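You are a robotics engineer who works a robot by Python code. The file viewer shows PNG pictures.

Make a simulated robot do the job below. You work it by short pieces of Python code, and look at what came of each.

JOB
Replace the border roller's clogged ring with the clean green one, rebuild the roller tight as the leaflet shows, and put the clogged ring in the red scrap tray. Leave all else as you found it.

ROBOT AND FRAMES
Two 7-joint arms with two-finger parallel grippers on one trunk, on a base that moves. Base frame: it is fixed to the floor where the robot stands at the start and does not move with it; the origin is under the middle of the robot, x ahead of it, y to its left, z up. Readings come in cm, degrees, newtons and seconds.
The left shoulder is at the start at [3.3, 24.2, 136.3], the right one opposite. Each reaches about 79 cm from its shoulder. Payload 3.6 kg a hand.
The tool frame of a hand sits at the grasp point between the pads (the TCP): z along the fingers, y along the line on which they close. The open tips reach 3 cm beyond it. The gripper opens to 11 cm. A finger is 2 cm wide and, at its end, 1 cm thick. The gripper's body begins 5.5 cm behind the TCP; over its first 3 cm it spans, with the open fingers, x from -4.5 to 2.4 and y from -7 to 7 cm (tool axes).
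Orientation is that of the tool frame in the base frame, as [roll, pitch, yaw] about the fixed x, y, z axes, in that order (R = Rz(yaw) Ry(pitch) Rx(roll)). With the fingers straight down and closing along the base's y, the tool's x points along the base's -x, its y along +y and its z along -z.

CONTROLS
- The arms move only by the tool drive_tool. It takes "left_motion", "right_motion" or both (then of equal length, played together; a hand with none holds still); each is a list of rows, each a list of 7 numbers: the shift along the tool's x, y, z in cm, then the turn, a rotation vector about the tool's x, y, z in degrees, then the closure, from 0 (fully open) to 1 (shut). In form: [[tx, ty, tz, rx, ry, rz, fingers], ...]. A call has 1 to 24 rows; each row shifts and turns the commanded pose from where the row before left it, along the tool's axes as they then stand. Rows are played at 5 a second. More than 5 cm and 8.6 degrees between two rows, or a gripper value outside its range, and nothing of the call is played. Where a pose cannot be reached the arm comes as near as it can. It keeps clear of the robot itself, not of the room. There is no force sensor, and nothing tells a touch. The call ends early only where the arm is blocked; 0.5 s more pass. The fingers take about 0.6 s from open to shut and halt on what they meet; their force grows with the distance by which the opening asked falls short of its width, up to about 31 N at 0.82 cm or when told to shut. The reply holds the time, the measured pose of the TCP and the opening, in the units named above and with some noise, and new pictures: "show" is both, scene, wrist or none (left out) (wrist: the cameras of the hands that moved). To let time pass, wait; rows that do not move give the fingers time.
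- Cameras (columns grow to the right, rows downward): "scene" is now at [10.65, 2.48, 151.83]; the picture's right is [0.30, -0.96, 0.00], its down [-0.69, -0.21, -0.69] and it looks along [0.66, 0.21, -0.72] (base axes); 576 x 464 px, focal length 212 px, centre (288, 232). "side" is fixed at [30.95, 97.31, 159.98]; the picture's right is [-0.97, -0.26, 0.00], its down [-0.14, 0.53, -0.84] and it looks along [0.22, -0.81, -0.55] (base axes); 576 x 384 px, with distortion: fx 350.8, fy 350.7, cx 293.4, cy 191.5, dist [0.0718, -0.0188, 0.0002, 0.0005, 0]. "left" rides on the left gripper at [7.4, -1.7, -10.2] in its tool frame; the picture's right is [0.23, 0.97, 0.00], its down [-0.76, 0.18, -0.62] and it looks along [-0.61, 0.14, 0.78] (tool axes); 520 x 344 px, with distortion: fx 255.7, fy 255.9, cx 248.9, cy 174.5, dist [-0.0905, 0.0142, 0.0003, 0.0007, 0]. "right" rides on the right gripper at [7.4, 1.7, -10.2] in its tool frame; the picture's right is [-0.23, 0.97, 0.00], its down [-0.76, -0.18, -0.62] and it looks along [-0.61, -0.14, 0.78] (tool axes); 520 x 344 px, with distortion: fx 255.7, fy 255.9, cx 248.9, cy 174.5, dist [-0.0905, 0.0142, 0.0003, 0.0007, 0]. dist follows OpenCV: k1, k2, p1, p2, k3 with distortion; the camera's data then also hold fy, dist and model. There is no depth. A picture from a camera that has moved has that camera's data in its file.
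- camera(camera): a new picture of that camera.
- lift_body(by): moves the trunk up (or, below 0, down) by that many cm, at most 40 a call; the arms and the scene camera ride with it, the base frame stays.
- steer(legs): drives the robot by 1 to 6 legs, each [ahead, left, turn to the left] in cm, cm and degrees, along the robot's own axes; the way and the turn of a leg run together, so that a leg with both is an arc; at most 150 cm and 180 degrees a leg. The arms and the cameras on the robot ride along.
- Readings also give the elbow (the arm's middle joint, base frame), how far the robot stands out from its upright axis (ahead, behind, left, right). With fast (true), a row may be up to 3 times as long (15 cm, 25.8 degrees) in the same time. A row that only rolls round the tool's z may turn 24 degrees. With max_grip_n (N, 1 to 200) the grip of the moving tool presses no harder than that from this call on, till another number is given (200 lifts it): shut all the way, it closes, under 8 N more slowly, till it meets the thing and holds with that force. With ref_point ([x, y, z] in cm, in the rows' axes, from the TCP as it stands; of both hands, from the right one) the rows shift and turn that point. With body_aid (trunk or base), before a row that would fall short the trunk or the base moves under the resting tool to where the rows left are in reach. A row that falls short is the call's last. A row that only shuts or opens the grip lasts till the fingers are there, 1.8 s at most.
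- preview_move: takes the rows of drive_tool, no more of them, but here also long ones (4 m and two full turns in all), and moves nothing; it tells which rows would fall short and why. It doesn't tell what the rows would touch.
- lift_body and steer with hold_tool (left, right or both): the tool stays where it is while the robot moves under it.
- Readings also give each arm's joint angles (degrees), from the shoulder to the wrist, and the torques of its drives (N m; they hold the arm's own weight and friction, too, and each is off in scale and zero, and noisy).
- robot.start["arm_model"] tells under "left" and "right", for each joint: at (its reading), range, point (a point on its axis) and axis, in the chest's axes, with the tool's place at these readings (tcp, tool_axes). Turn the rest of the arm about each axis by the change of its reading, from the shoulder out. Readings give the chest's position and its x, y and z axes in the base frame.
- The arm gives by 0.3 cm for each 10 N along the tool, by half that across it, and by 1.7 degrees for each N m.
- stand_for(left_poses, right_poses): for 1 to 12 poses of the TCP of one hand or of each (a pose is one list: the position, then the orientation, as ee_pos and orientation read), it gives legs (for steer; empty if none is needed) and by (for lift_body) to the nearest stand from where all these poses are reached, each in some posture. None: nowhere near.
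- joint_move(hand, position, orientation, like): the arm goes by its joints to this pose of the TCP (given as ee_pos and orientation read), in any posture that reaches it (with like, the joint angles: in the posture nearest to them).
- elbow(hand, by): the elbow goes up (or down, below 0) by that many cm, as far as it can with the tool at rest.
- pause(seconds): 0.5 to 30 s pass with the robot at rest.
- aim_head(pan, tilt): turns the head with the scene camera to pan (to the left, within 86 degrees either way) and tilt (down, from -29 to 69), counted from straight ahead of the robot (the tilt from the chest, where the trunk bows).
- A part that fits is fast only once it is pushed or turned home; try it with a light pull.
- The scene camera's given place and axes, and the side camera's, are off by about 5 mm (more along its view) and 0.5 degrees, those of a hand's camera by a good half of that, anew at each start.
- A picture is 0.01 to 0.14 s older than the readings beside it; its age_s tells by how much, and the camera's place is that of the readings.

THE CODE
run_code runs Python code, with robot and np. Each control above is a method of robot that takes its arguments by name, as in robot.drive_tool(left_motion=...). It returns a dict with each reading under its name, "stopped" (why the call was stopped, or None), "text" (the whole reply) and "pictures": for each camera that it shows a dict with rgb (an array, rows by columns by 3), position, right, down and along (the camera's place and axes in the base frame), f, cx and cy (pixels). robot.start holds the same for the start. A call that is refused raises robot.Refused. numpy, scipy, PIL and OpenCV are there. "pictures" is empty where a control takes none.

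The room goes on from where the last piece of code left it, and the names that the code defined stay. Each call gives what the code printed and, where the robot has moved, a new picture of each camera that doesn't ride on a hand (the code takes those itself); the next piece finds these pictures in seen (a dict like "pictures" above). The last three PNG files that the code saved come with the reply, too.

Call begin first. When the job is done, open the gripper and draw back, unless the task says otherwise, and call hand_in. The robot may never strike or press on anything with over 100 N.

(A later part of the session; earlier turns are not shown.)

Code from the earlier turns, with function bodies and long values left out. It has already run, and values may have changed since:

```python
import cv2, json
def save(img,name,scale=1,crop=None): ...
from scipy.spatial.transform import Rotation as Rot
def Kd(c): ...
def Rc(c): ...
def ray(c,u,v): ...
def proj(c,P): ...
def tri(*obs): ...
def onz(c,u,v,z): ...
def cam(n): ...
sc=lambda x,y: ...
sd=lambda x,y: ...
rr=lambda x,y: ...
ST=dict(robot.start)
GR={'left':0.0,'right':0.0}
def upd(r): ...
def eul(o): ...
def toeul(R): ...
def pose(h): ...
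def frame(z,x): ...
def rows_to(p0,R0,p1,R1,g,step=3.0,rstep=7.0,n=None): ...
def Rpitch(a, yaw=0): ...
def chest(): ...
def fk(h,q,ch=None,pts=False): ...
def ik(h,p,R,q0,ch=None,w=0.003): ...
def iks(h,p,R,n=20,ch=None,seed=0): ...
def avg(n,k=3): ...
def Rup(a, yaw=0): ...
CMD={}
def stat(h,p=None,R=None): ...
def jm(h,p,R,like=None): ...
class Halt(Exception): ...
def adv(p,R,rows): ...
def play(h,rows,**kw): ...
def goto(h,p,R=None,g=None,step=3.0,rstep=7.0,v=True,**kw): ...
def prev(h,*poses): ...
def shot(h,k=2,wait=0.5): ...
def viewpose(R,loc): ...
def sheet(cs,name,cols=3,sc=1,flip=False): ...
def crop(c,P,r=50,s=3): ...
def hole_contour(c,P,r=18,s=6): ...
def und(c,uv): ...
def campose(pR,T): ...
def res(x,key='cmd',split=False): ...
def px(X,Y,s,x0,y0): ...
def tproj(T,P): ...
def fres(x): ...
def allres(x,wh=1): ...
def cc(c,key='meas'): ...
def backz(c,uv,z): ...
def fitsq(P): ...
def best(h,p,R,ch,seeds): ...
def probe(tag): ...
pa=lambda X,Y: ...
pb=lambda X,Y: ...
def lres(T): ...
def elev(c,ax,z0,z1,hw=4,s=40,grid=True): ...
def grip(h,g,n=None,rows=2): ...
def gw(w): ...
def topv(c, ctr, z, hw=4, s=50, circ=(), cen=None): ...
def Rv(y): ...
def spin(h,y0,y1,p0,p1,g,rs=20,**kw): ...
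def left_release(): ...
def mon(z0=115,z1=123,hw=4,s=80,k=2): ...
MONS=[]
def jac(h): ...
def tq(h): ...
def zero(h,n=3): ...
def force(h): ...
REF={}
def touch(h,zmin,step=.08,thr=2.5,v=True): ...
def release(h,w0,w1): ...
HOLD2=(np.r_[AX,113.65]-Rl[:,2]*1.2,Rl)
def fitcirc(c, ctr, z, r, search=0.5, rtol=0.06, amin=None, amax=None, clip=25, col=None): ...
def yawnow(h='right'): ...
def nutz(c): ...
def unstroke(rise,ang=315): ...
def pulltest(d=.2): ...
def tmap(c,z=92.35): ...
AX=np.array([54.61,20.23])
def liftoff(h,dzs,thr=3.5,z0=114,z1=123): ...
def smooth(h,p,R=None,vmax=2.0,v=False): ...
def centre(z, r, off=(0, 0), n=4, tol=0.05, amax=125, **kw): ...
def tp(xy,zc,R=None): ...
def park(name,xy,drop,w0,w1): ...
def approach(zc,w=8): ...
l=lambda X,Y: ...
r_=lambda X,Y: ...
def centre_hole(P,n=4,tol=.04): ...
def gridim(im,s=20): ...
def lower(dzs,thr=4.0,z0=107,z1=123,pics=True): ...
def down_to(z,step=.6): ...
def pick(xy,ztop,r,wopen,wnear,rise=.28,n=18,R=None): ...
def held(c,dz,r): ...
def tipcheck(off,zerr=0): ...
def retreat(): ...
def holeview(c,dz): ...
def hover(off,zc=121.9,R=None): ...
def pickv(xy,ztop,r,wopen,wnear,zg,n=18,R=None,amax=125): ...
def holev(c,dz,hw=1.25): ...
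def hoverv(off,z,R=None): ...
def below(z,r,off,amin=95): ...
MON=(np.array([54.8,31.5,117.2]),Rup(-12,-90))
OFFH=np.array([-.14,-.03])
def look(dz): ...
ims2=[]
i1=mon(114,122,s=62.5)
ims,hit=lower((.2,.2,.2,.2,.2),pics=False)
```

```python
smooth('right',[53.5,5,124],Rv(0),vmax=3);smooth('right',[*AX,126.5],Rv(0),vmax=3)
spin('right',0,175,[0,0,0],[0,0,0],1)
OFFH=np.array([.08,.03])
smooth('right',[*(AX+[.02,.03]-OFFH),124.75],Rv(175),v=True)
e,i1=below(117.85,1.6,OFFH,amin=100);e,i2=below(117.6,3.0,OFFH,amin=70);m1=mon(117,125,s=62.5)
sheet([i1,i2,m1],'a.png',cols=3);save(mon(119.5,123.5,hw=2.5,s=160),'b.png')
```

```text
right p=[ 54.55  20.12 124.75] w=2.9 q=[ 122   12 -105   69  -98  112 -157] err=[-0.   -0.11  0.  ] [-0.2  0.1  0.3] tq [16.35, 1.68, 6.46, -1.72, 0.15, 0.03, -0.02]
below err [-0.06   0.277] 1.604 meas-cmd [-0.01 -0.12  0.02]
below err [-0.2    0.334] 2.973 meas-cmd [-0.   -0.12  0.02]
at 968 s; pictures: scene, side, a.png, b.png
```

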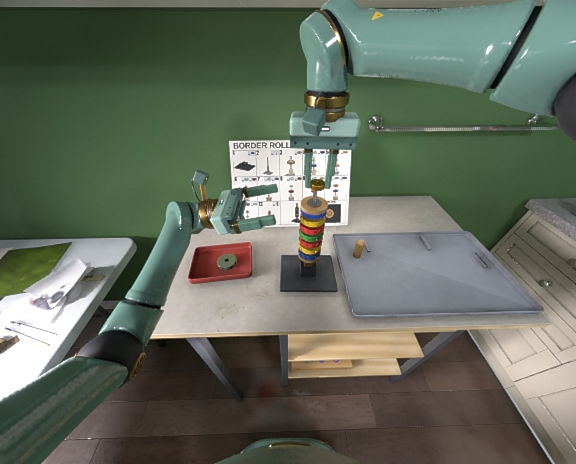

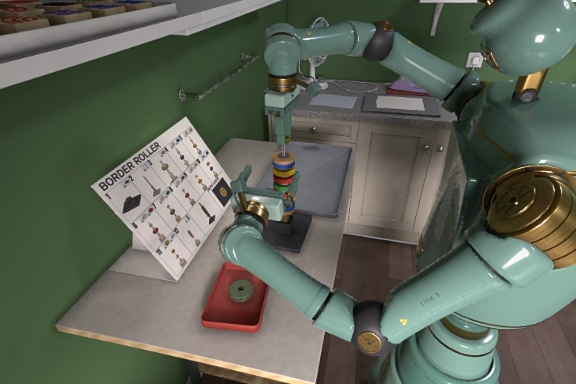

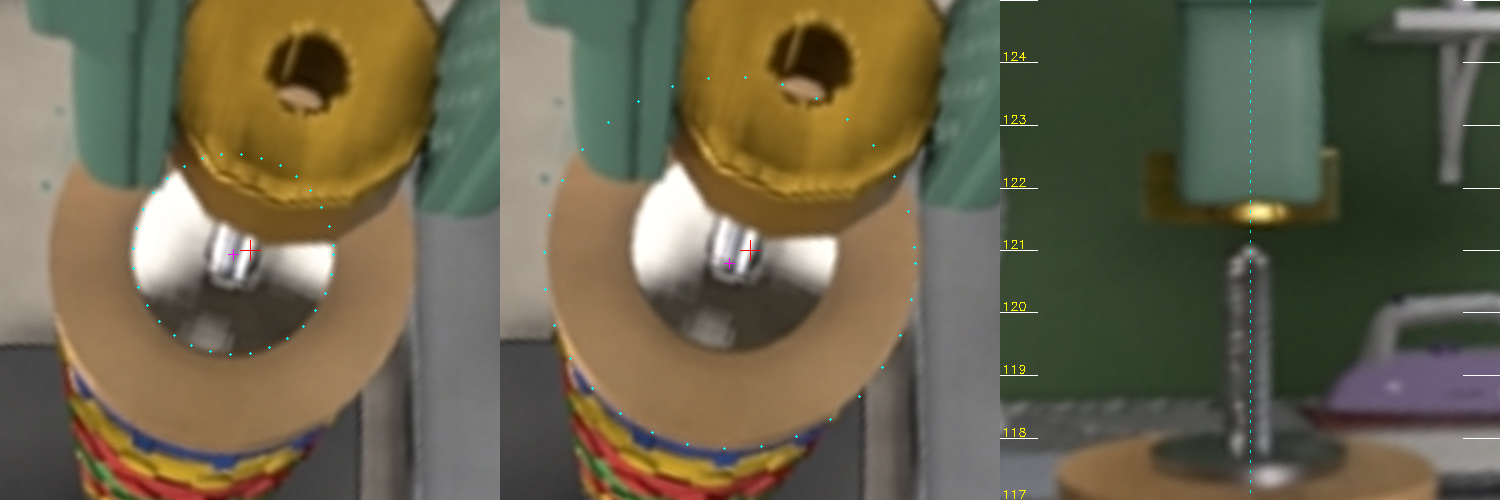

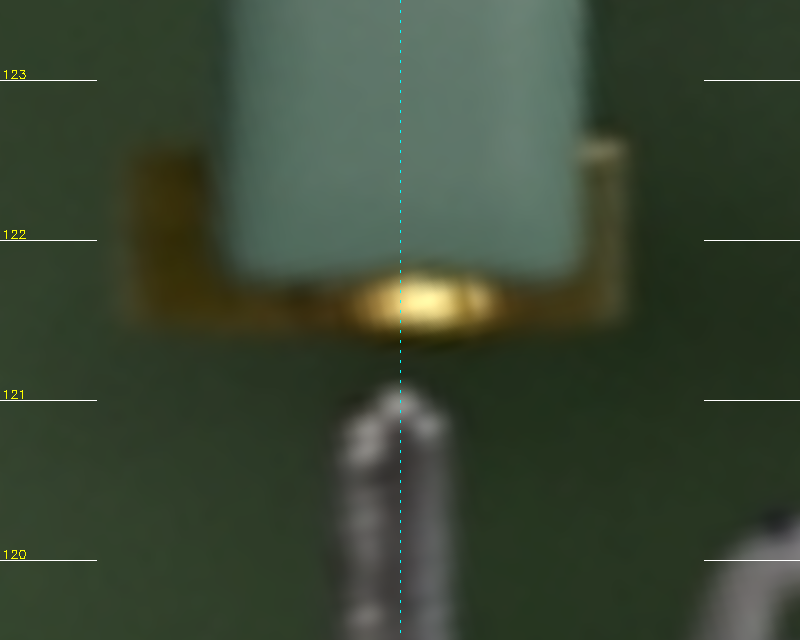

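```python
OFFH=np.array([.08,.01])
goto('right',CMD['right'][0]+[-.1,.24,-.2],v=False)
e,i1=below(117.85,1.6,OFFH,amin=100)
sheet([i1,mon(119.5,123.5,hw=2,s=125)],'a.png',cols=2)
```

```text
below err [0.101 0.025] 1.608 meas-cmd [ 0.16 -0.33  0.04]
at 969 s; pictures: scene, side, a.png
```

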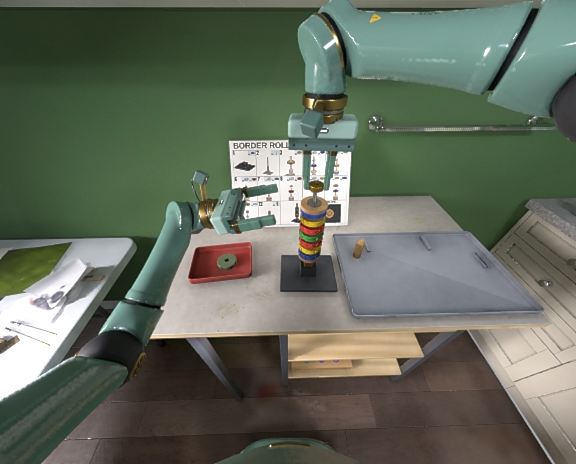

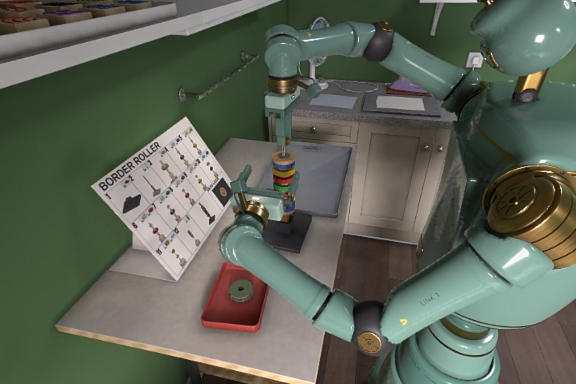

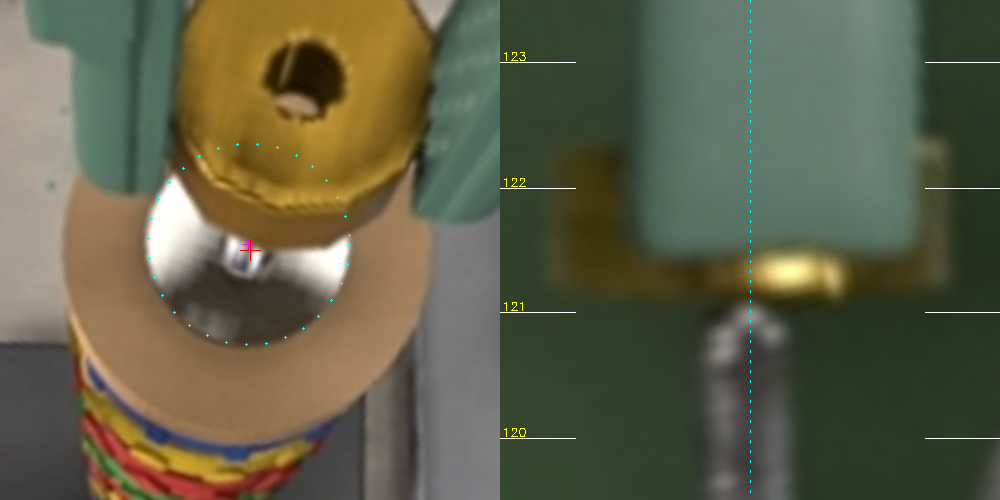

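```python
goto('right',CMD['right'][0]+[.02,.04,0],v=False)
zero('right',2);ims,hit=lower((.1,.1,.1,.1,.1,.15,.15,.2),pics=False,thr=3)
i1=mon(117,124,s=70)
if not hit: ims,hit=lower((.3,.3,.3,.3,.2,.2,.1,.1,.1,.1,.1,.1,.1,.1,.1),pics=False,thr=3)
sheet([i1,mon(117,124,s=70)],'a.png',cols=2);stat('right');print(CMD['right'][0])
```

```text
124.45 [ 0.3 -0.3 -0.1] 2.9 | 124.35 [ 0.1 -0.2 -1. ] 2.9 | 124.25 [ 0.4  0.5 -0.6] 2.9 | 124.15 [ 0.3  0.1 -0.3] 2.9 | 124.05 [ 0.1  1.1 -0.6] 2.9 | 123.9 [ 0.9  1.1 -1. ] 2.9 | 123.75 [ 0.7  0.2 -0.4] 2.9 | 123.55 [-0.5 -0.3  1.7] 2.9 | 
123.25 [-0.6  0.5  0.6] 2.9 | 122.95 [-0.   0.5 -0.2] 2.9 | 122.65 [-0.2  0.3  0.7] 2.9 | 122.35 [-0.1  0.6  0.7] 2.9 | 122.15 [ 0.4 -0.9  0.2] 2.9 | 121.95 [ 0.3  0.3 -0.4] 2.9 | 121.85 [ 0.3 -0.1 -0.8] 2.9 | 121.75 [-0.1  1.4 -1.1] 2.9 | 121.65 [-0.6 -0.2  2.2] 2.9 | 121.55 [-0.1  0.4 -1. ] 2.9 | 121.45 [ 0.1  0.7 -3.2] 2.9 | CONTACT
right p=[ 54.58  20.22 121.65] w=2.9 q=[ 118   12 -105   72  -99  107 -153] err=[ 0.11 -0.29  0.2 ] [-0.2 -0.1  0.2] tq [14.22, 1.43, 5.5, -1.38, 0.12, -0.06, 0.08]
[ 54.47  20.51 121.45]
at 981 s; pictures: scene, side, a.png
```

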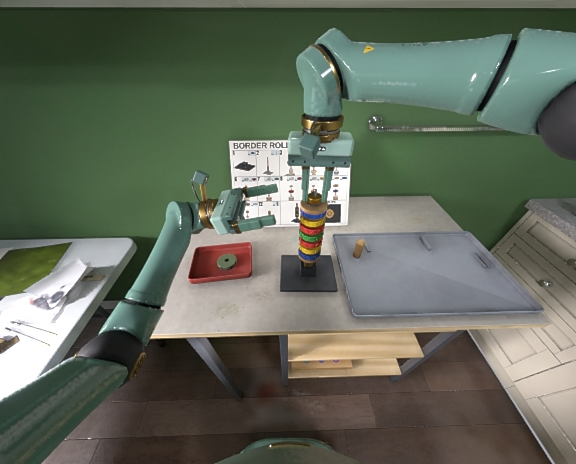

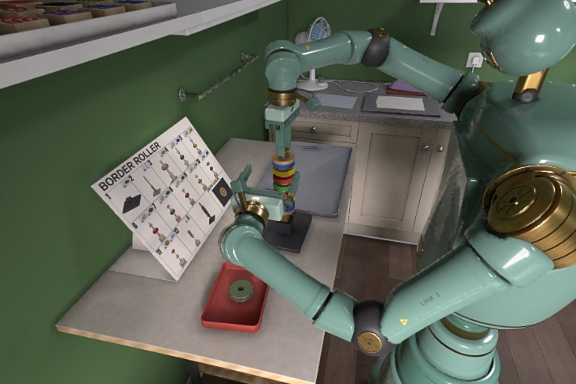

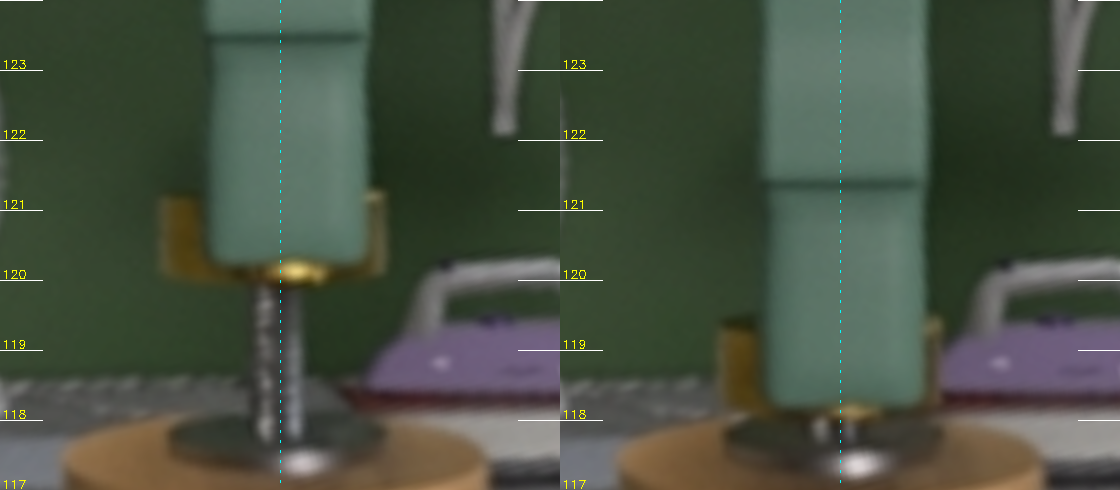

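```python
goto('left',HOLD2[0]-HOLD2[1][:,2]*7,HOLD2[1],g=gw(8.5),v=False);goto('left',*HOLD2,step=1.5)
c=shot('left',2);k=cc(c,'cmd');save(mon(112,122,hw=5,s=70),'b.png')
print(force('right'))
```

```text
left p=[ 54.62  21.58 113.66] w=8.47 q=[ 34   3 -21  88 113 -68 134] err=[0.21 0.13 0.11] [-0.2 -0.1 -0.3] tq [14.22, -1.13, 0.86, 5.53, 0.51, 0.51, 0.06]
[ 0.2  0.8 -3.7]
at 984 s; pictures: scene, side, b.png
```

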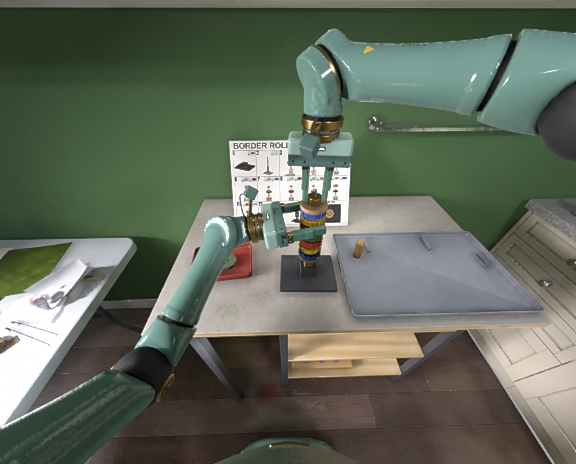

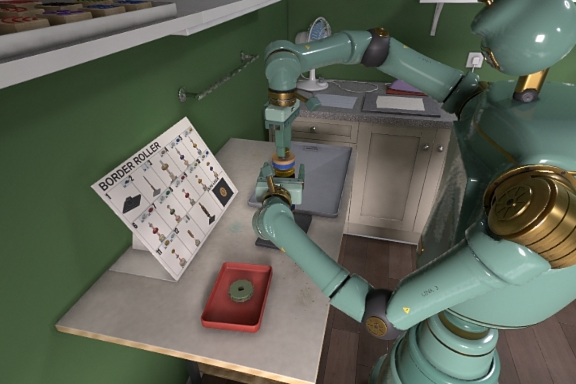

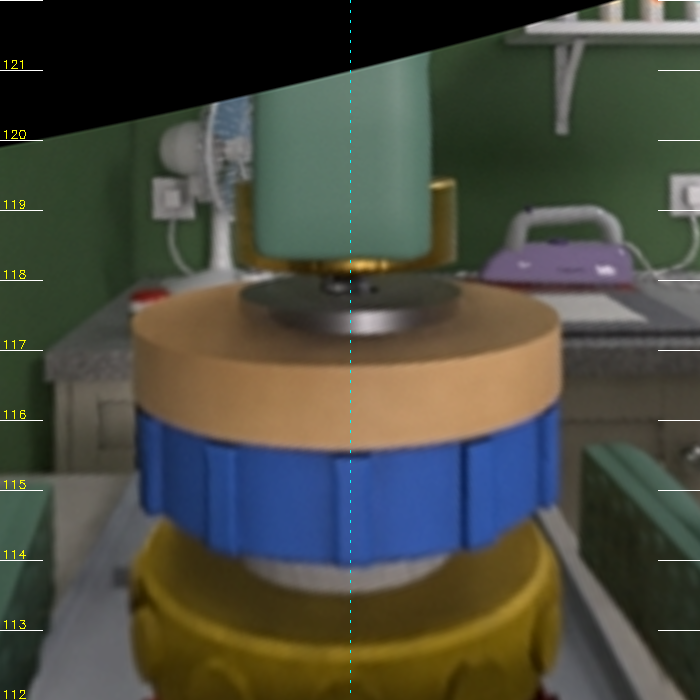

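```python
print(grip('left',1,7,3),grip('left',1,200,2),force('right'));zero('left',1)
def turn(ang,dz,dxy=(0,0),rs=15):
    p,R=CMD['right'];R1=Rot.from_euler('z',ang,degrees=True).as_matrix()@R
    n=max(1,int(np.ceil(abs(ang)/rs)))
    if np.linalg.norm(dxy)>0.015: goto('right',p+np.r_[dxy,0],v=False)
    spin('right',0,ang,[0,0,0],[0,0,dz],GR['right'],rs=rs)
    e=np.degrees(Rot.from_matrix(pose('right')[1]@CMD['right'][1].T).as_rotvec())[2]
    return e
for k in range(7):
    f=force('right');fl=force('left');d=np.clip(0.012*(fl[:2]-f[:2])/2,-.05,.05)
    e=turn(-45,-.0156+float(np.clip(-.01*(f[2]+3),-.03,.03)),d)
    print(k,CMD['right'][0].round(2),'lag',e.round(1),'t7',ST['right_joint torques'][6],'q7',ST['right_joint angles'][6],'w',ST['right_gripper_width'],force('right'),'L',force('left'))
i1=mon(116,122,s=70);p=CMD['right'][0].copy()
goto('right',p+[0,0,.3],v=False);print('pull',force('right'),force('left'));i2=mon(116,122,s=70);goto('right',p+[0,0,.08],v=False)
sheet([i1,i2],'a.png',cols=2)
```

```text
5.93 5.87 [ 0.4  0.  -4.4]
0 [ 54.47  20.51 121.44] lag 0.3 t7 0.11 q7 -107.8 w 2.9 [-1.3 -0.8 -3.6] L [ 1.2  2.  -0.5]
1 [ 54.49  20.53 121.43] lag -0.2 t7 -0.06 q7 -63.3 w 2.9 [-2.4  0.3 -4.2] L [ 1.8  2.8 -0.9]
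2 [ 54.51  20.54 121.43] lag -0.0 t7 0.08 q7 -18.9 w 2.9 [-3.4 -0.3 -3. ] L [ 4.8  1.6 -1.5]
3 [ 54.56  20.55 121.41] lag 0.1 t7 0.02 q7 24.9 w 2.9 [-2.8  1.7 -3.9] L [ 3.6  1.3 -1.7]
4 [ 54.6   20.55 121.4 ] lag -0.2 t7 0.02 q7 68.8 w 2.9 [-0.8  4.2 -2.2] L [ 2.  -2.5 -2.2]
5 [ 54.61  20.51 121.38] lag 0.1 t7 0.0 q7 110.3 w 2.9 [ 0.9  4.3 -2. ] L [-0.8 -1.9 -2.1]
6 [ 54.6   20.47 121.35] lag -0.1 t7 -0.04 q7 153.2 w 2.9 [ 0.6  4.6 -0.7] L [-1.2 -1.4 -2.3]
pull [2.  4.5 3.9] [-1.4 -1.  -2.7]
at 999 s; pictures: scene, side, a.png
```

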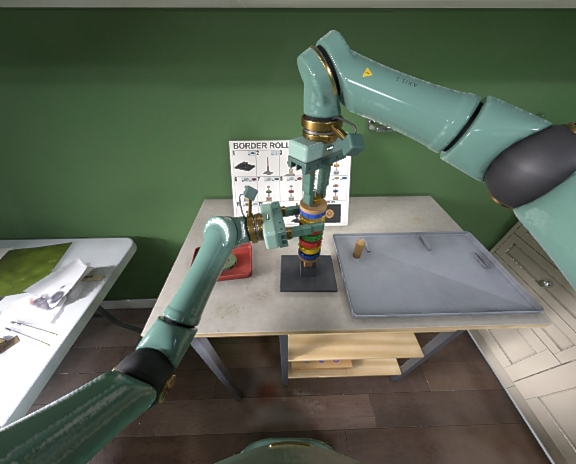

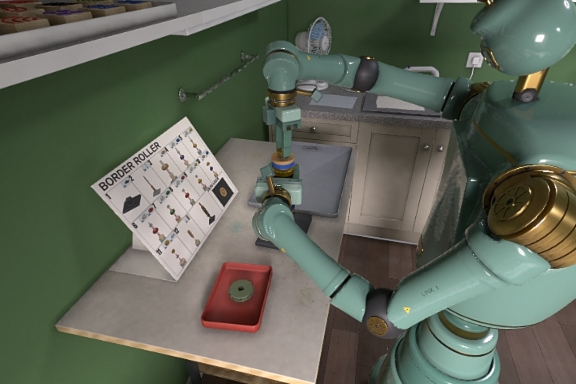

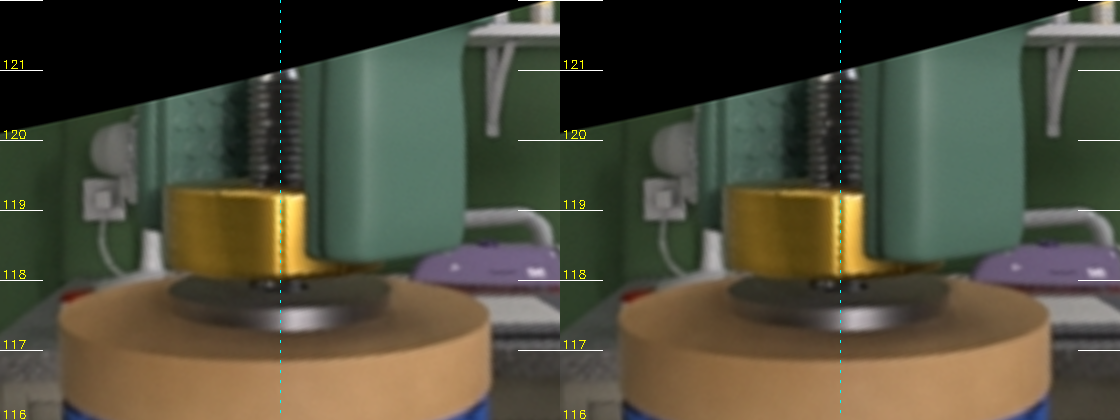

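```python
TIN=315
def rewind(n=20,dz=0):
    grip('right',gw(4.6),None,2);y=yawnow()
    spin('right',0,315,[0,0,0],[0,0,dz],gw(4.6),rs=23)
    c=shot('right',1);p=CMD['right'][0];o=fitcirc(cc(c,'cmd'),p[:2],117.6,3.0,amax=115);e=o[0]-p[:2]
    if np.linalg.norm(e)<.35: goto('right',p+np.r_[e*.6,0],v=False)
    zero('right',1);print('rewound yaw',round(yawnow()),'centre err',e.round(2),'w',grip('right',1,n,2))
ims=[];stop=False
goto('right',CMD['right'][0]+[0,-.07,0],v=False)
for s_ in range(3):
    rewind(dz=-.15 if s_==0 else 0)
    for k in range(7):
        e=turn(-45,-.0156);TIN+=45;t7=ST['right_joint torques'][6]
        print(TIN,'lag',e.round(1),'t7',t7,'w',ST['right_gripper_width'],force('right'),end=' | ')
        if t7>.22 or e>.9: stop=True;break
    print();ims.append(mon(116,122,s=70));print(nutz(MONS[-1]))
    if stop:break
sheet(ims,'a.png',cols=3)
```

```text
rewound yaw 175 centre err [0.03 0.08] w 2.9
360 lag -0.2 t7 0.0 w 2.9 [-0.4  1.  -1.8] | 405 lag -0.2 t7 -0.06 w 2.9 [ 1.7  0.5 -2.2] | 450 lag -0.2 t7 0.07 w 2.9 [ 2.   2.5 -1.5] | 495 lag 0.0 t7 -0.01 w 2.9 [ 0.8 -0.5 -2. ] | 540 lag -0.0 t7 -0.02 w 2.9 [-1.2  0.3 -2.5] | 585 lag -0.1 t7 -0.03 w 2.9 [-0.1  0.4 -2.7] | 630 lag -0.1 t7 -0.05 w 2.91 [-1.5 -0.8 -2.1] | 
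(np.float64(118.012), np.float64(119.1))
rewound yaw 175 centre err [0.11 0.03] w 2.92
675 lag -0.2 t7 0.05 w 2.92 [ 1.5  0.6 -2.2] | 720 lag -0.1 t7 0.05 w 2.92 [ 1.3  1.4 -3.3] | 765 lag -0.3 t7 0.05 w 2.92 [ 1.6  1.4 -3.1] | 810 lag -0.1 t7 -0.02 w 2.92 [ 0.6 -1.6 -0.4] | 855 lag 0.0 t7 0.09 w 2.92 [ 1.3 -0.5 -2.1] | 900 lag -0.2 t7 0.0 w 2.92 [ 0.1 -2.  -2.8] | 945 lag 0.0 t7 0.1 w 2.92 [-0.2  0.4 -2.6] | 
(np.float64(117.875), np.float64(118.975))
rewound yaw 175 centre err [ 0.07 -0.02] w 2.9
990 lag -0.1 t7 0.05 w 2.9 [ 0.1  0.5 -0.9] | 1035 lag -0.3 t7 0.01 w 2.9 [ 2.2  1.8 -3.1] | 1080 lag -0.2 t7 0.05 w 2.9 [ 3.6  0.9 -3.8] | 1125 lag -0.2 t7 0.11 w 2.9 [ 4.7  0.5 -0.4] | 1170 lag -0.1 t7 0.09 w 2.91 [ 3.   1.9 -2.4] | 1215 lag -0.1 t7 0.1 w 2.91 [ 2.4  1.8 -5.2] | 1260 lag -0.1 t7 0.04 w 2.91 [ 0.2  1.7 -3.9] | 
(np.float64(117.762), np.float64(118.85))
at 1042 s; pictures: scene, side, a.png
```

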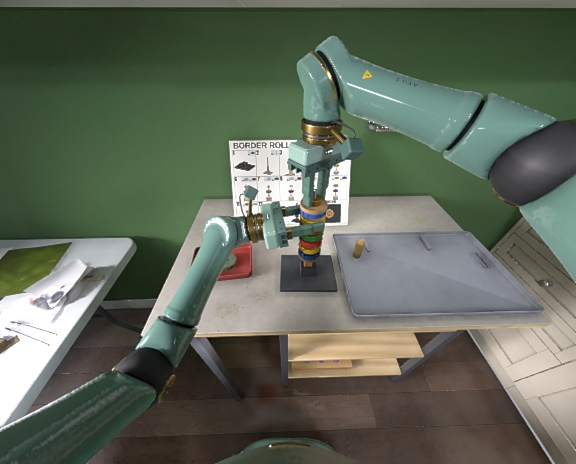

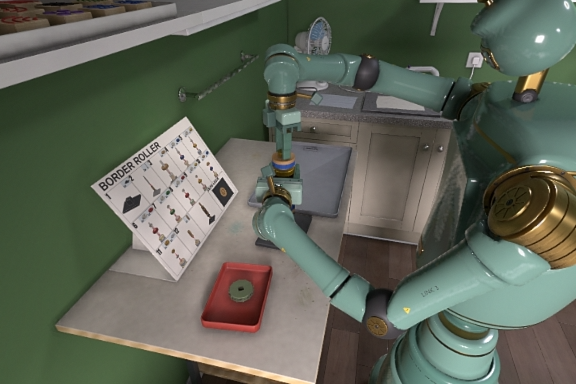

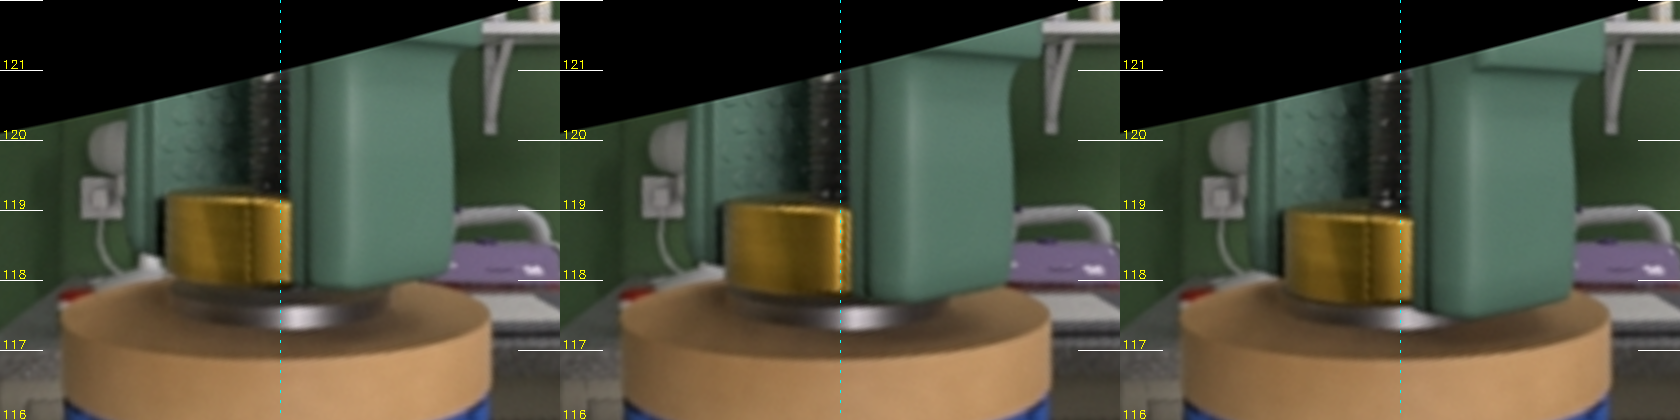

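```python
rewind(n=200,dz=.2)
log=[]
for k in range(30):
    e=turn(-10,-.003);TIN+=10;t7=ST['right_joint torques'][6];log.append((TIN,round(float(e),1),t7,ST['right_gripper_width']))
    if t7>.33 or e>1.2 or ST['right_gripper_width']>2.98: break
print(log,force('right'),force('left'));stat('right');stat('left')
save(mon(116,122,s=100),'a.png');print(nutz(MONS[-1]))
```

```text
rewound yaw 175 centre err [ 0.28 -0.12] w 2.9
[(1270, -0.2, 0.04, 2.9), (1280, -0.1, 0.01, 2.9), (1290, -0.2, 0.08, 2.9), (1300, 0.2, 0.0, 2.9), (1310, -0.1, 0.13, 2.9), (1320, 0.3, 0.06, 2.9), (1330, 0.1, 0.11, 2.9), (1340, 0.3, 0.01, 2.9), (1350, 0.1, 0.04, 2.9), (1360, -0.0, 0.07, 2.9), (1370, 0.2, 0.05, 2.9), (1380, 0.1, 0.11, 2.9), (1390, 0.2, 0.14, 2.9), (1400, 0.6, 0.18, 2.9), (1410, 0.7, 0.31, 2.9), (1420, 0.7, 0.3, 2.9), (1430, 0.8, 0.34, 2.9)] [10.5 -0.9  0.5] [-8.9  0.4 -2.5]
right p=[ 54.61  20.3  120.78] w=2.9 q=[ 113   13  -98   72 -108  113   15] err=[-0.29 -0.09 -0.33] [-0.4  0.6  0.8] tq [16.54, 3.78, 6.15, -4.24, -1.77, -1.54, 0.34]
left p=[ 54.62  21.53 113.62] w=5.87 q=[ 34   2 -21  87 112 -68 135] err=[0.21 0.08 0.07] [-0.2  0.3  0.1] tq [11.87, -2.29, -1.74, 6.46, 0.84, -0.92, -0.07]
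None
at 1058 s; pictures: scene, side, a.png
```

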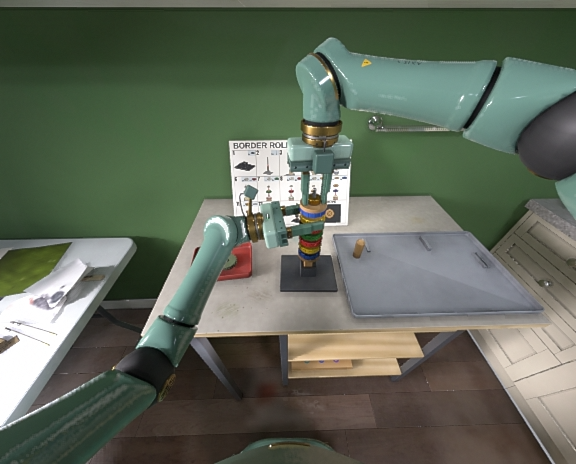

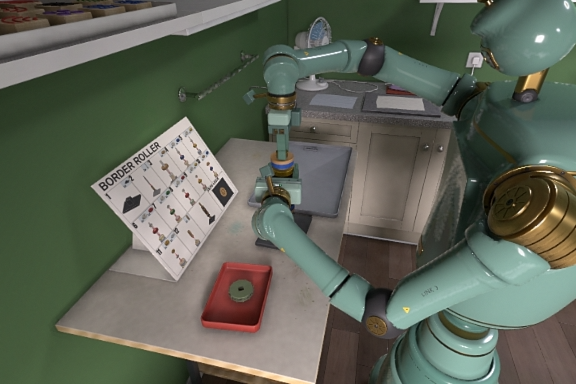

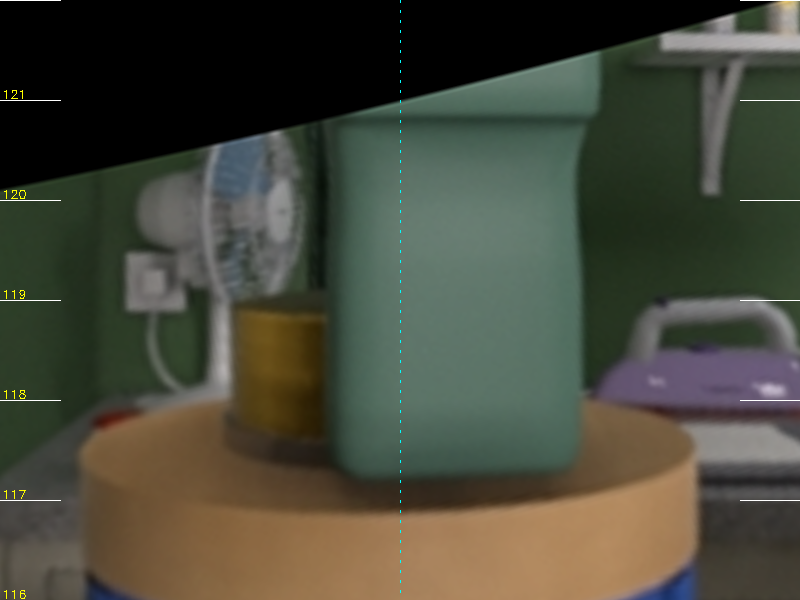

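```python
goto('right',CMD['right'][0]+[-.25,0,0],v=False);grip('right',gw(4.6),None,3)
goto('right',CMD['right'][0]+[0,0,.3])
c,o=centre(117.6,3.0,amax=115,tol=.06);stat('right');zero('right',2);zero('left',1)
i1=mon(116,122,s=80)
print(grip('right',1,7,3),grip('right',1,200,2),force('right'))
log=[]
for k in range(16):
    e=turn(-4,-.001);TIN+=4;t7=ST['right_joint torques'][6];log.append((TIN,round(float(e),1),t7,ST['right_gripper_width']))
    if t7>.5 or e>1.6 or ST['right_gripper_width']>2.98: break
print(log,force('right'),force('left'));stat('right');stat('left')
sheet([i1,mon(116,122,s=80)],'a.png',cols=2)
```

```text
right p=[ 54.85  20.25 121.27] w=4.62 q=[ 114   13  -98   72 -108  113   16] err=[ 0.2  -0.14 -0.14] [-0.1 -0.2 -0.1] tq [15.61, 1.39, 6.08, -1.5, 0.02, 0.02, -0.01]
 centre err [-0.254  0.169] r 3.04
 centre err [-0.117  0.084] r 3.034
 centre err [-0.035  0.067] r 3.078
 centre err [-0.028 -0.026] r 3.07
right p=[ 54.53  20.51 121.08] w=4.62 q=[ 114   13  -98   73 -108  113   17] err=[ 0.16 -0.1  -0.33] [-0.1 -0.2 -0.1] tq [16.0, 0.41, 6.0, -1.68, 0.03, -0.02, -0.07]
2.91 2.93 [-0.2  1.5  2.1]
[(1434, 0.4, 0.15, 2.93), (1438, 0.4, 0.21, 2.93), (1442, 0.6, 0.21, 2.93), (1446, 0.7, 0.3, 2.93), (1450, 0.3, 0.3, 2.93), (1454, 0.4, 0.28, 2.93), (1458, 0.8, 0.33, 2.93), (1462, 0.6, 0.32, 2.93), (1466, 0.6, 0.34, 2.93), (1470, 0.7, 0.37, 2.93), (1474, 0.8, 0.46, 2.93), (1478, 0.8, 0.53, 2.93)] [-5.  -1.7 -0.5] [ 2.8  0.  -0.5]
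right p=[ 54.45  20.35 121.15] w=2.93 q=[ 111   14  -94   74 -113  116   63] err=[ 0.08 -0.26 -0.24] [ 0.  -0.3  0.8] tq [14.59, 0.92, 6.71, -0.52, 0.6, 0.9, 0.53]
left p=[ 54.45  21.63 113.46] w=5.87 q=[ 34   2 -21  88 113 -69 134] err=[ 0.04  0.18 -0.09] [-0.2 -0.1 -0.5] tq [12.94, -0.23, 1.15, 4.1, -0.01, 0.61, 0.14]
at 1074 s; pictures: scene, side, a.png
```

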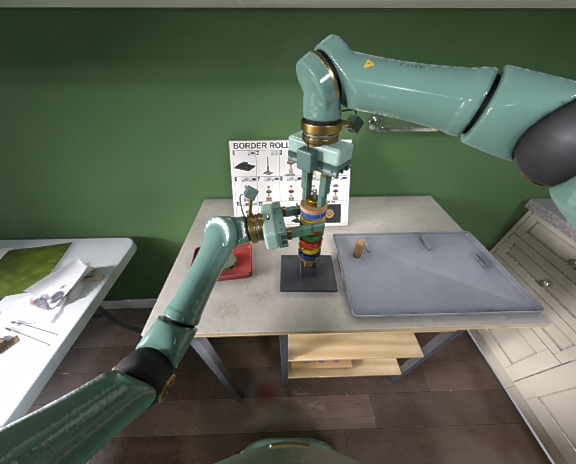

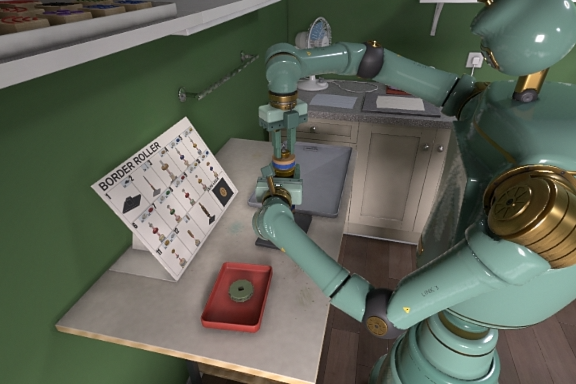

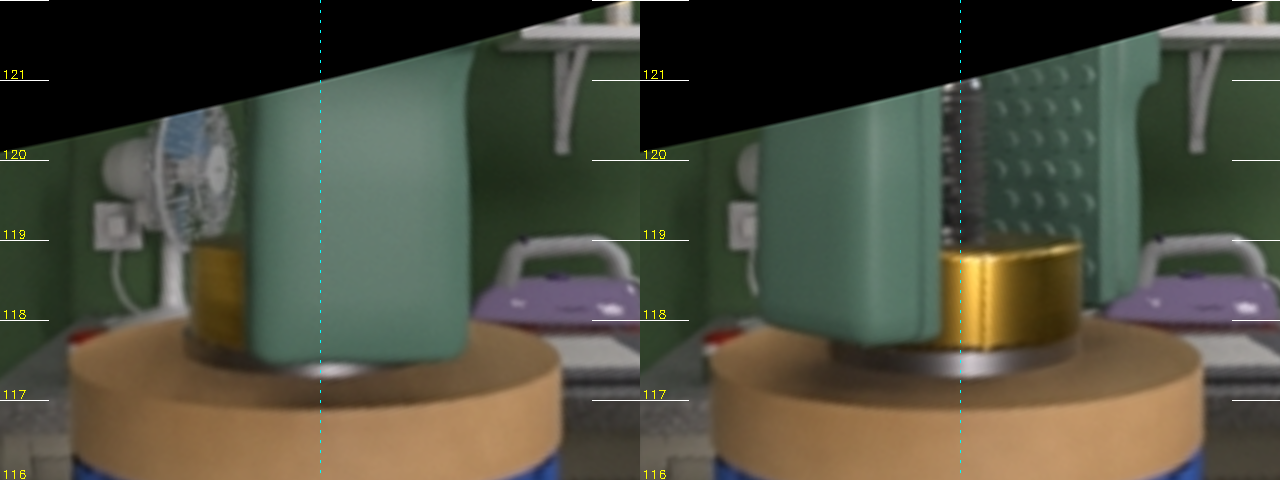

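```python
def both():
    c=shot('right',2,wait=0);p=CMD['right'][0]
    return [topv(cc(c,'cmd'),p[:2],119.1,hw=3.2,s=75),mon(113,119,hw=3,s=80)]
a=both();log=[]
for k in range(6):
    e=turn(-2,0);TIN+=2;t7=ST['right_joint torques'][6];log.append((TIN,round(float(e),1),t7,ST['right_gripper_width']))
    if t7>.7 or e>2 or ST['right_gripper_width']>2.99: break
print(log,force('right'),force('left'));stat('right');stat('left')
b=both();sheet(a+b,'a.png',cols=2)
```

```text
[(1480, 0.6, 0.39, 2.93), (1482, 1.0, 0.49, 2.93), (1484, 0.7, 0.45, 2.93), (1486, 1.0, 0.55, 2.93), (1488, 0.9, 0.53, 2.88), (1490, 1.1, 0.52, 2.88)] [-4.3 -2.6  1.1] [ 2.5 -0.1 -0. ]
right p=[ 54.55  20.43 121.04] w=2.88 q=[ 111   14  -93   73 -114  117   74] err=[ 0.18 -0.18 -0.35] [-0.  -0.1  1.1] tq [15.37, 1.42, 6.93, -1.4, 0.45, 0.85, 0.52]
left p=[ 54.47  21.63 113.46] w=5.87 q=[ 34   2 -21  87 113 -69 134] err=[ 0.06  0.18 -0.09] [-0.2 -0.1 -0.4] tq [13.37, -0.54, 1.21, 4.38, 0.02, 0.55, 0.08]
at 1077 s; pictures: scene, side, a.png
```

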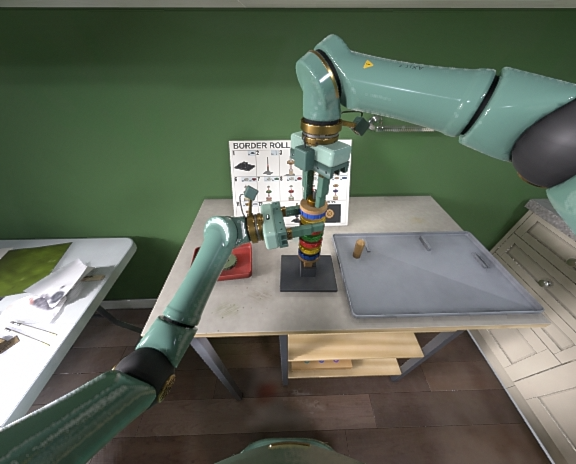

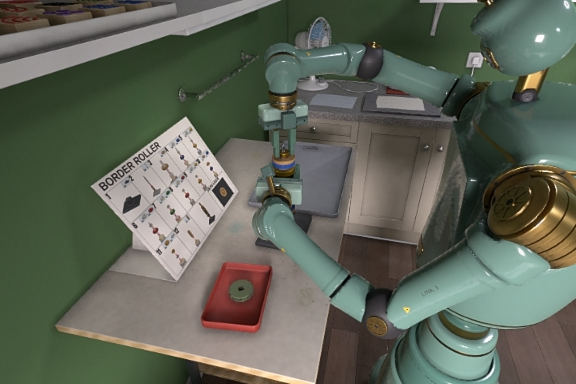

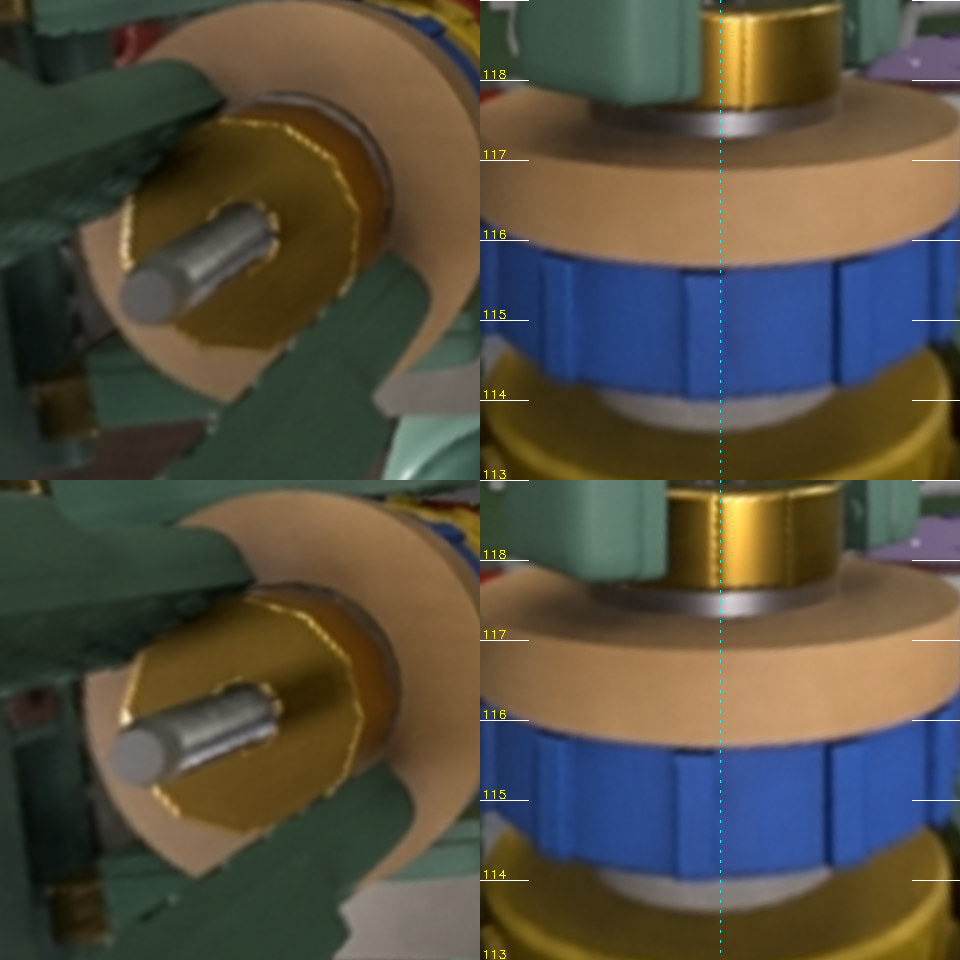

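```python
turn(1,0);release('right',2.95,5.0)
goto('right',CMD['right'][0]+[0,0,5.5],step=2,v=False)
y=yawnow();spin('right',y,0,[0,0,0],[0,0,0],gw(5))
grip('left',gw(8.5),None,3)
goto('left',CMD['left'][0]-CMD['left'][1][:,2]*8,step=2,v=False);goto('left',*MON,g=0)
goto('right',[55,5,125],Rv(0),v=False)
q,e=ik('right',np.array([58,4,112.]),Rv(0),np.array(ST['right_joint angles']));jm('right',[58,4,112],Rv(0),q)
goto('right',[61.45,4,104],v=False)
c=shot('right',2);k=cc(c,'cmd')
print(fitcirc(k,[61.5,4],99.0,.65,search=.4,rtol=.05,clip=60))
sheet([topv(k,[61.5,4],99.0,hw=2.5,s=100,circ=(.65,)),topv(k,[61.5,4],92.35,hw=2.5,s=100,circ=(1.25,))],'a.png',cols=2)
save(mon(108,123,s=60,hw=5),'b.png')
```

```text
left p=[ 54.96  31.48 117.19] w=10.97 q=[ 40  12 -16  81 141 -86 135] err=[ 0.16 -0.02 -0.01] [ 0.1 -0.2  0.3] tq [15.5, 1.24, 2.01, 4.21, 0.75, 0.42, 0.05]
right p=[ 58.07   3.97 112.04] w=5.04 q=[ 105   34 -103   78 -112  104   10] err=[ 0.07 -0.03  0.04] [-0.1  0.3 -0.2] tq [15.57, 0.07, 7.15, -0.04, -0.04, -0.07, 0.1]
(array([61.08036561,  4.34941803]), np.float64(0.6310846889540738), np.float64(2.047623301400402))
at 1089 s; pictures: scene, side, a.png, b.png
```

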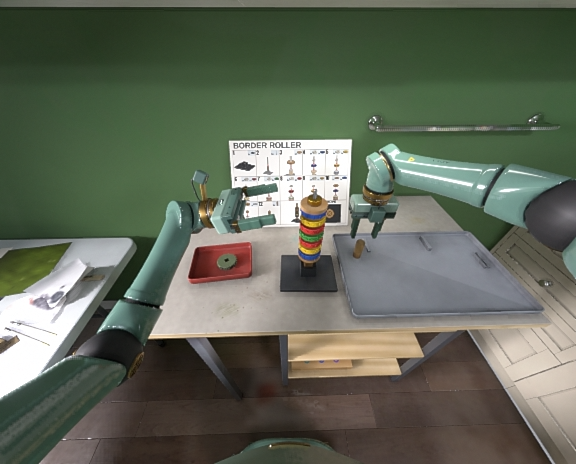

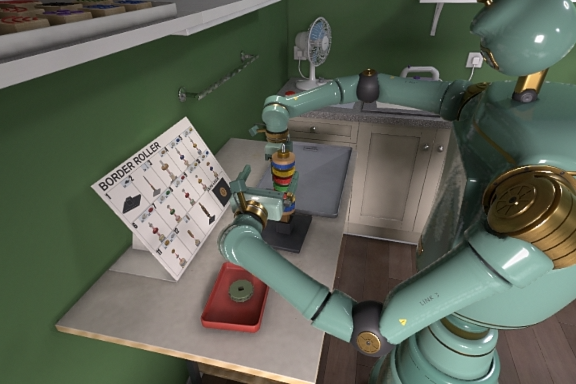

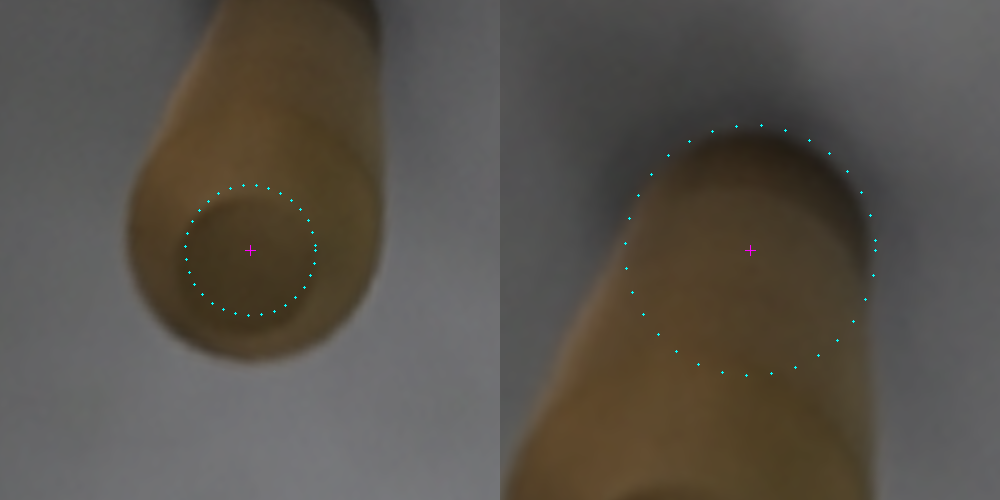

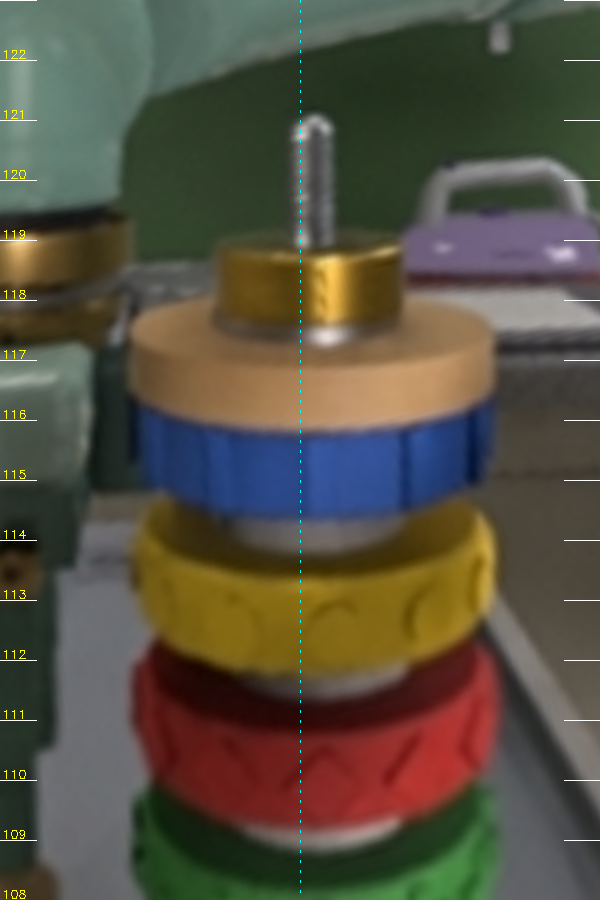

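```python
goto('right',[61.4,4,96.75],step=1.5)
c=shot('right',2)
def hv(c):
    p=c['cmd'][0];k=cc(c,'cmd');return [topv(k,p[:2],p[2]+2.4,hw=2,s=100,circ=(.65,)),topv(k,p[:2],p[2]-4.35,hw=2,s=100,circ=(1.2,))]
sheet(hv(c)+hv(REF['handle_park'])+hv(REF['handle',127.4][0]),'a.png',cols=2)
```

```text
right p=[61.21  3.95 96.77] w=5.04 q=[  87   25 -102   60 -113   88    9] err=[-0.19 -0.05  0.02] [ 0.   0.3 -0.2] tq [17.31, 0.73, 5.71, -0.03, -0.01, -0.08, 0.07]
at 1091 s; pictures: scene, side, a.png
```

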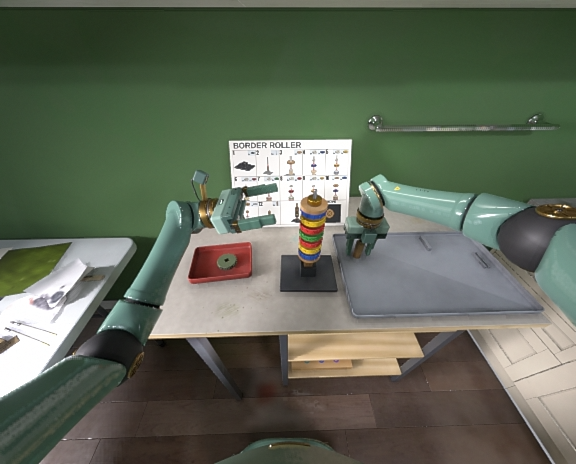

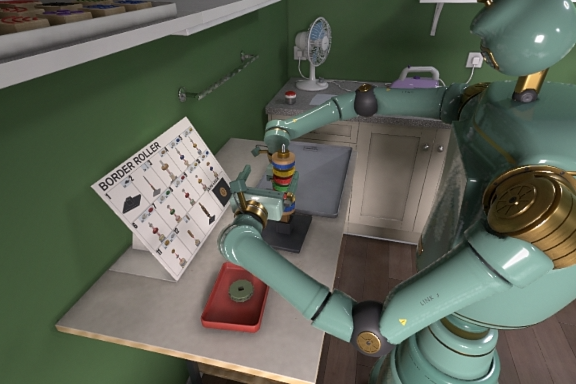

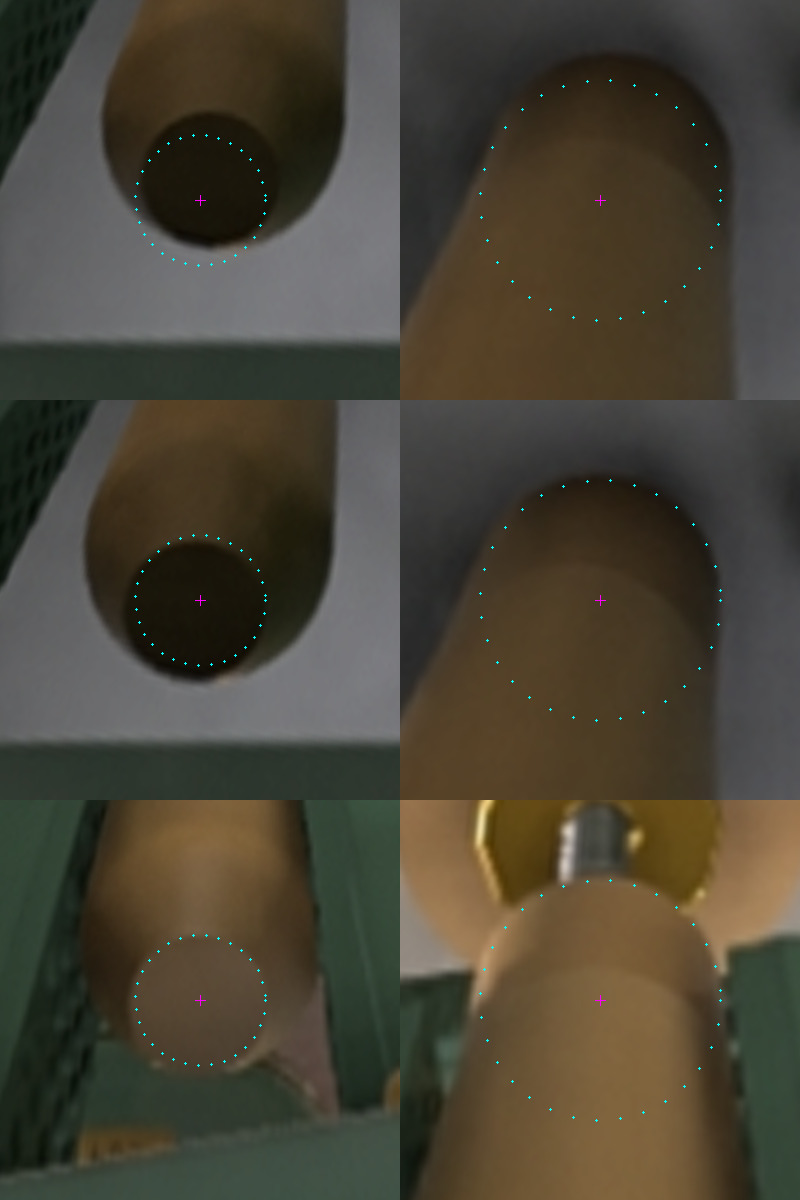

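```python
goto('right',CMD['right'][0]+[.18,-.08,0],g=gw(3.6));c=shot('right',2)
zero('right',1);print(grip('right',1,7,3),grip('right',1,200,2),force('right'))
smooth('right',CMD['right'][0]+[0,0,8]);c2=shot('right',2)
sheet(hv(c)+hv(c2),'a.png',cols=2)
smooth('right',[57,4,126],vmax=3);smooth('right',[*AX,127.5],vmax=3);smooth('right',[*AX,126.0],v=True)
OFFH=np.array([0,0.])
e,i1=below(119.0,1.55,OFFH,amin=105);e,i2=below(117.6,3.0,OFFH,amin=70)
sheet([i1,i2,mon(119.5,123.5,hw=2,s=125)],'b.png',cols=3)
```

```text
right p=[61.47  3.94 96.88] w=3.65 q=[  87   25 -102   58 -113   88    8] err=[-0.11  0.02  0.13] [ 0.   0.3 -0.2] tq [16.9, 0.28, 5.51, 0.03, 0.09, -0.08, -0.03]
2.61 2.56 [ 0.6  0.7 -0.3]
right p=[ 54.51  20.11 125.87] w=2.56 q=[ 119   12  -98   68 -106  118   16] err=[-0.1  -0.12 -0.13] [-0.1  0.2 -0.1] tq [15.47, 1.84, 6.36, -1.92, 0.05, 0.0, 0.03]
below err [0.139 0.055] 1.537 meas-cmd [-0.09 -0.13 -0.1 ]
below err [0.084 0.11 ] 3.002 meas-cmd [-0.09 -0.13 -0.1 ]
at 1104 s; pictures: scene, side, a.png, b.png
```

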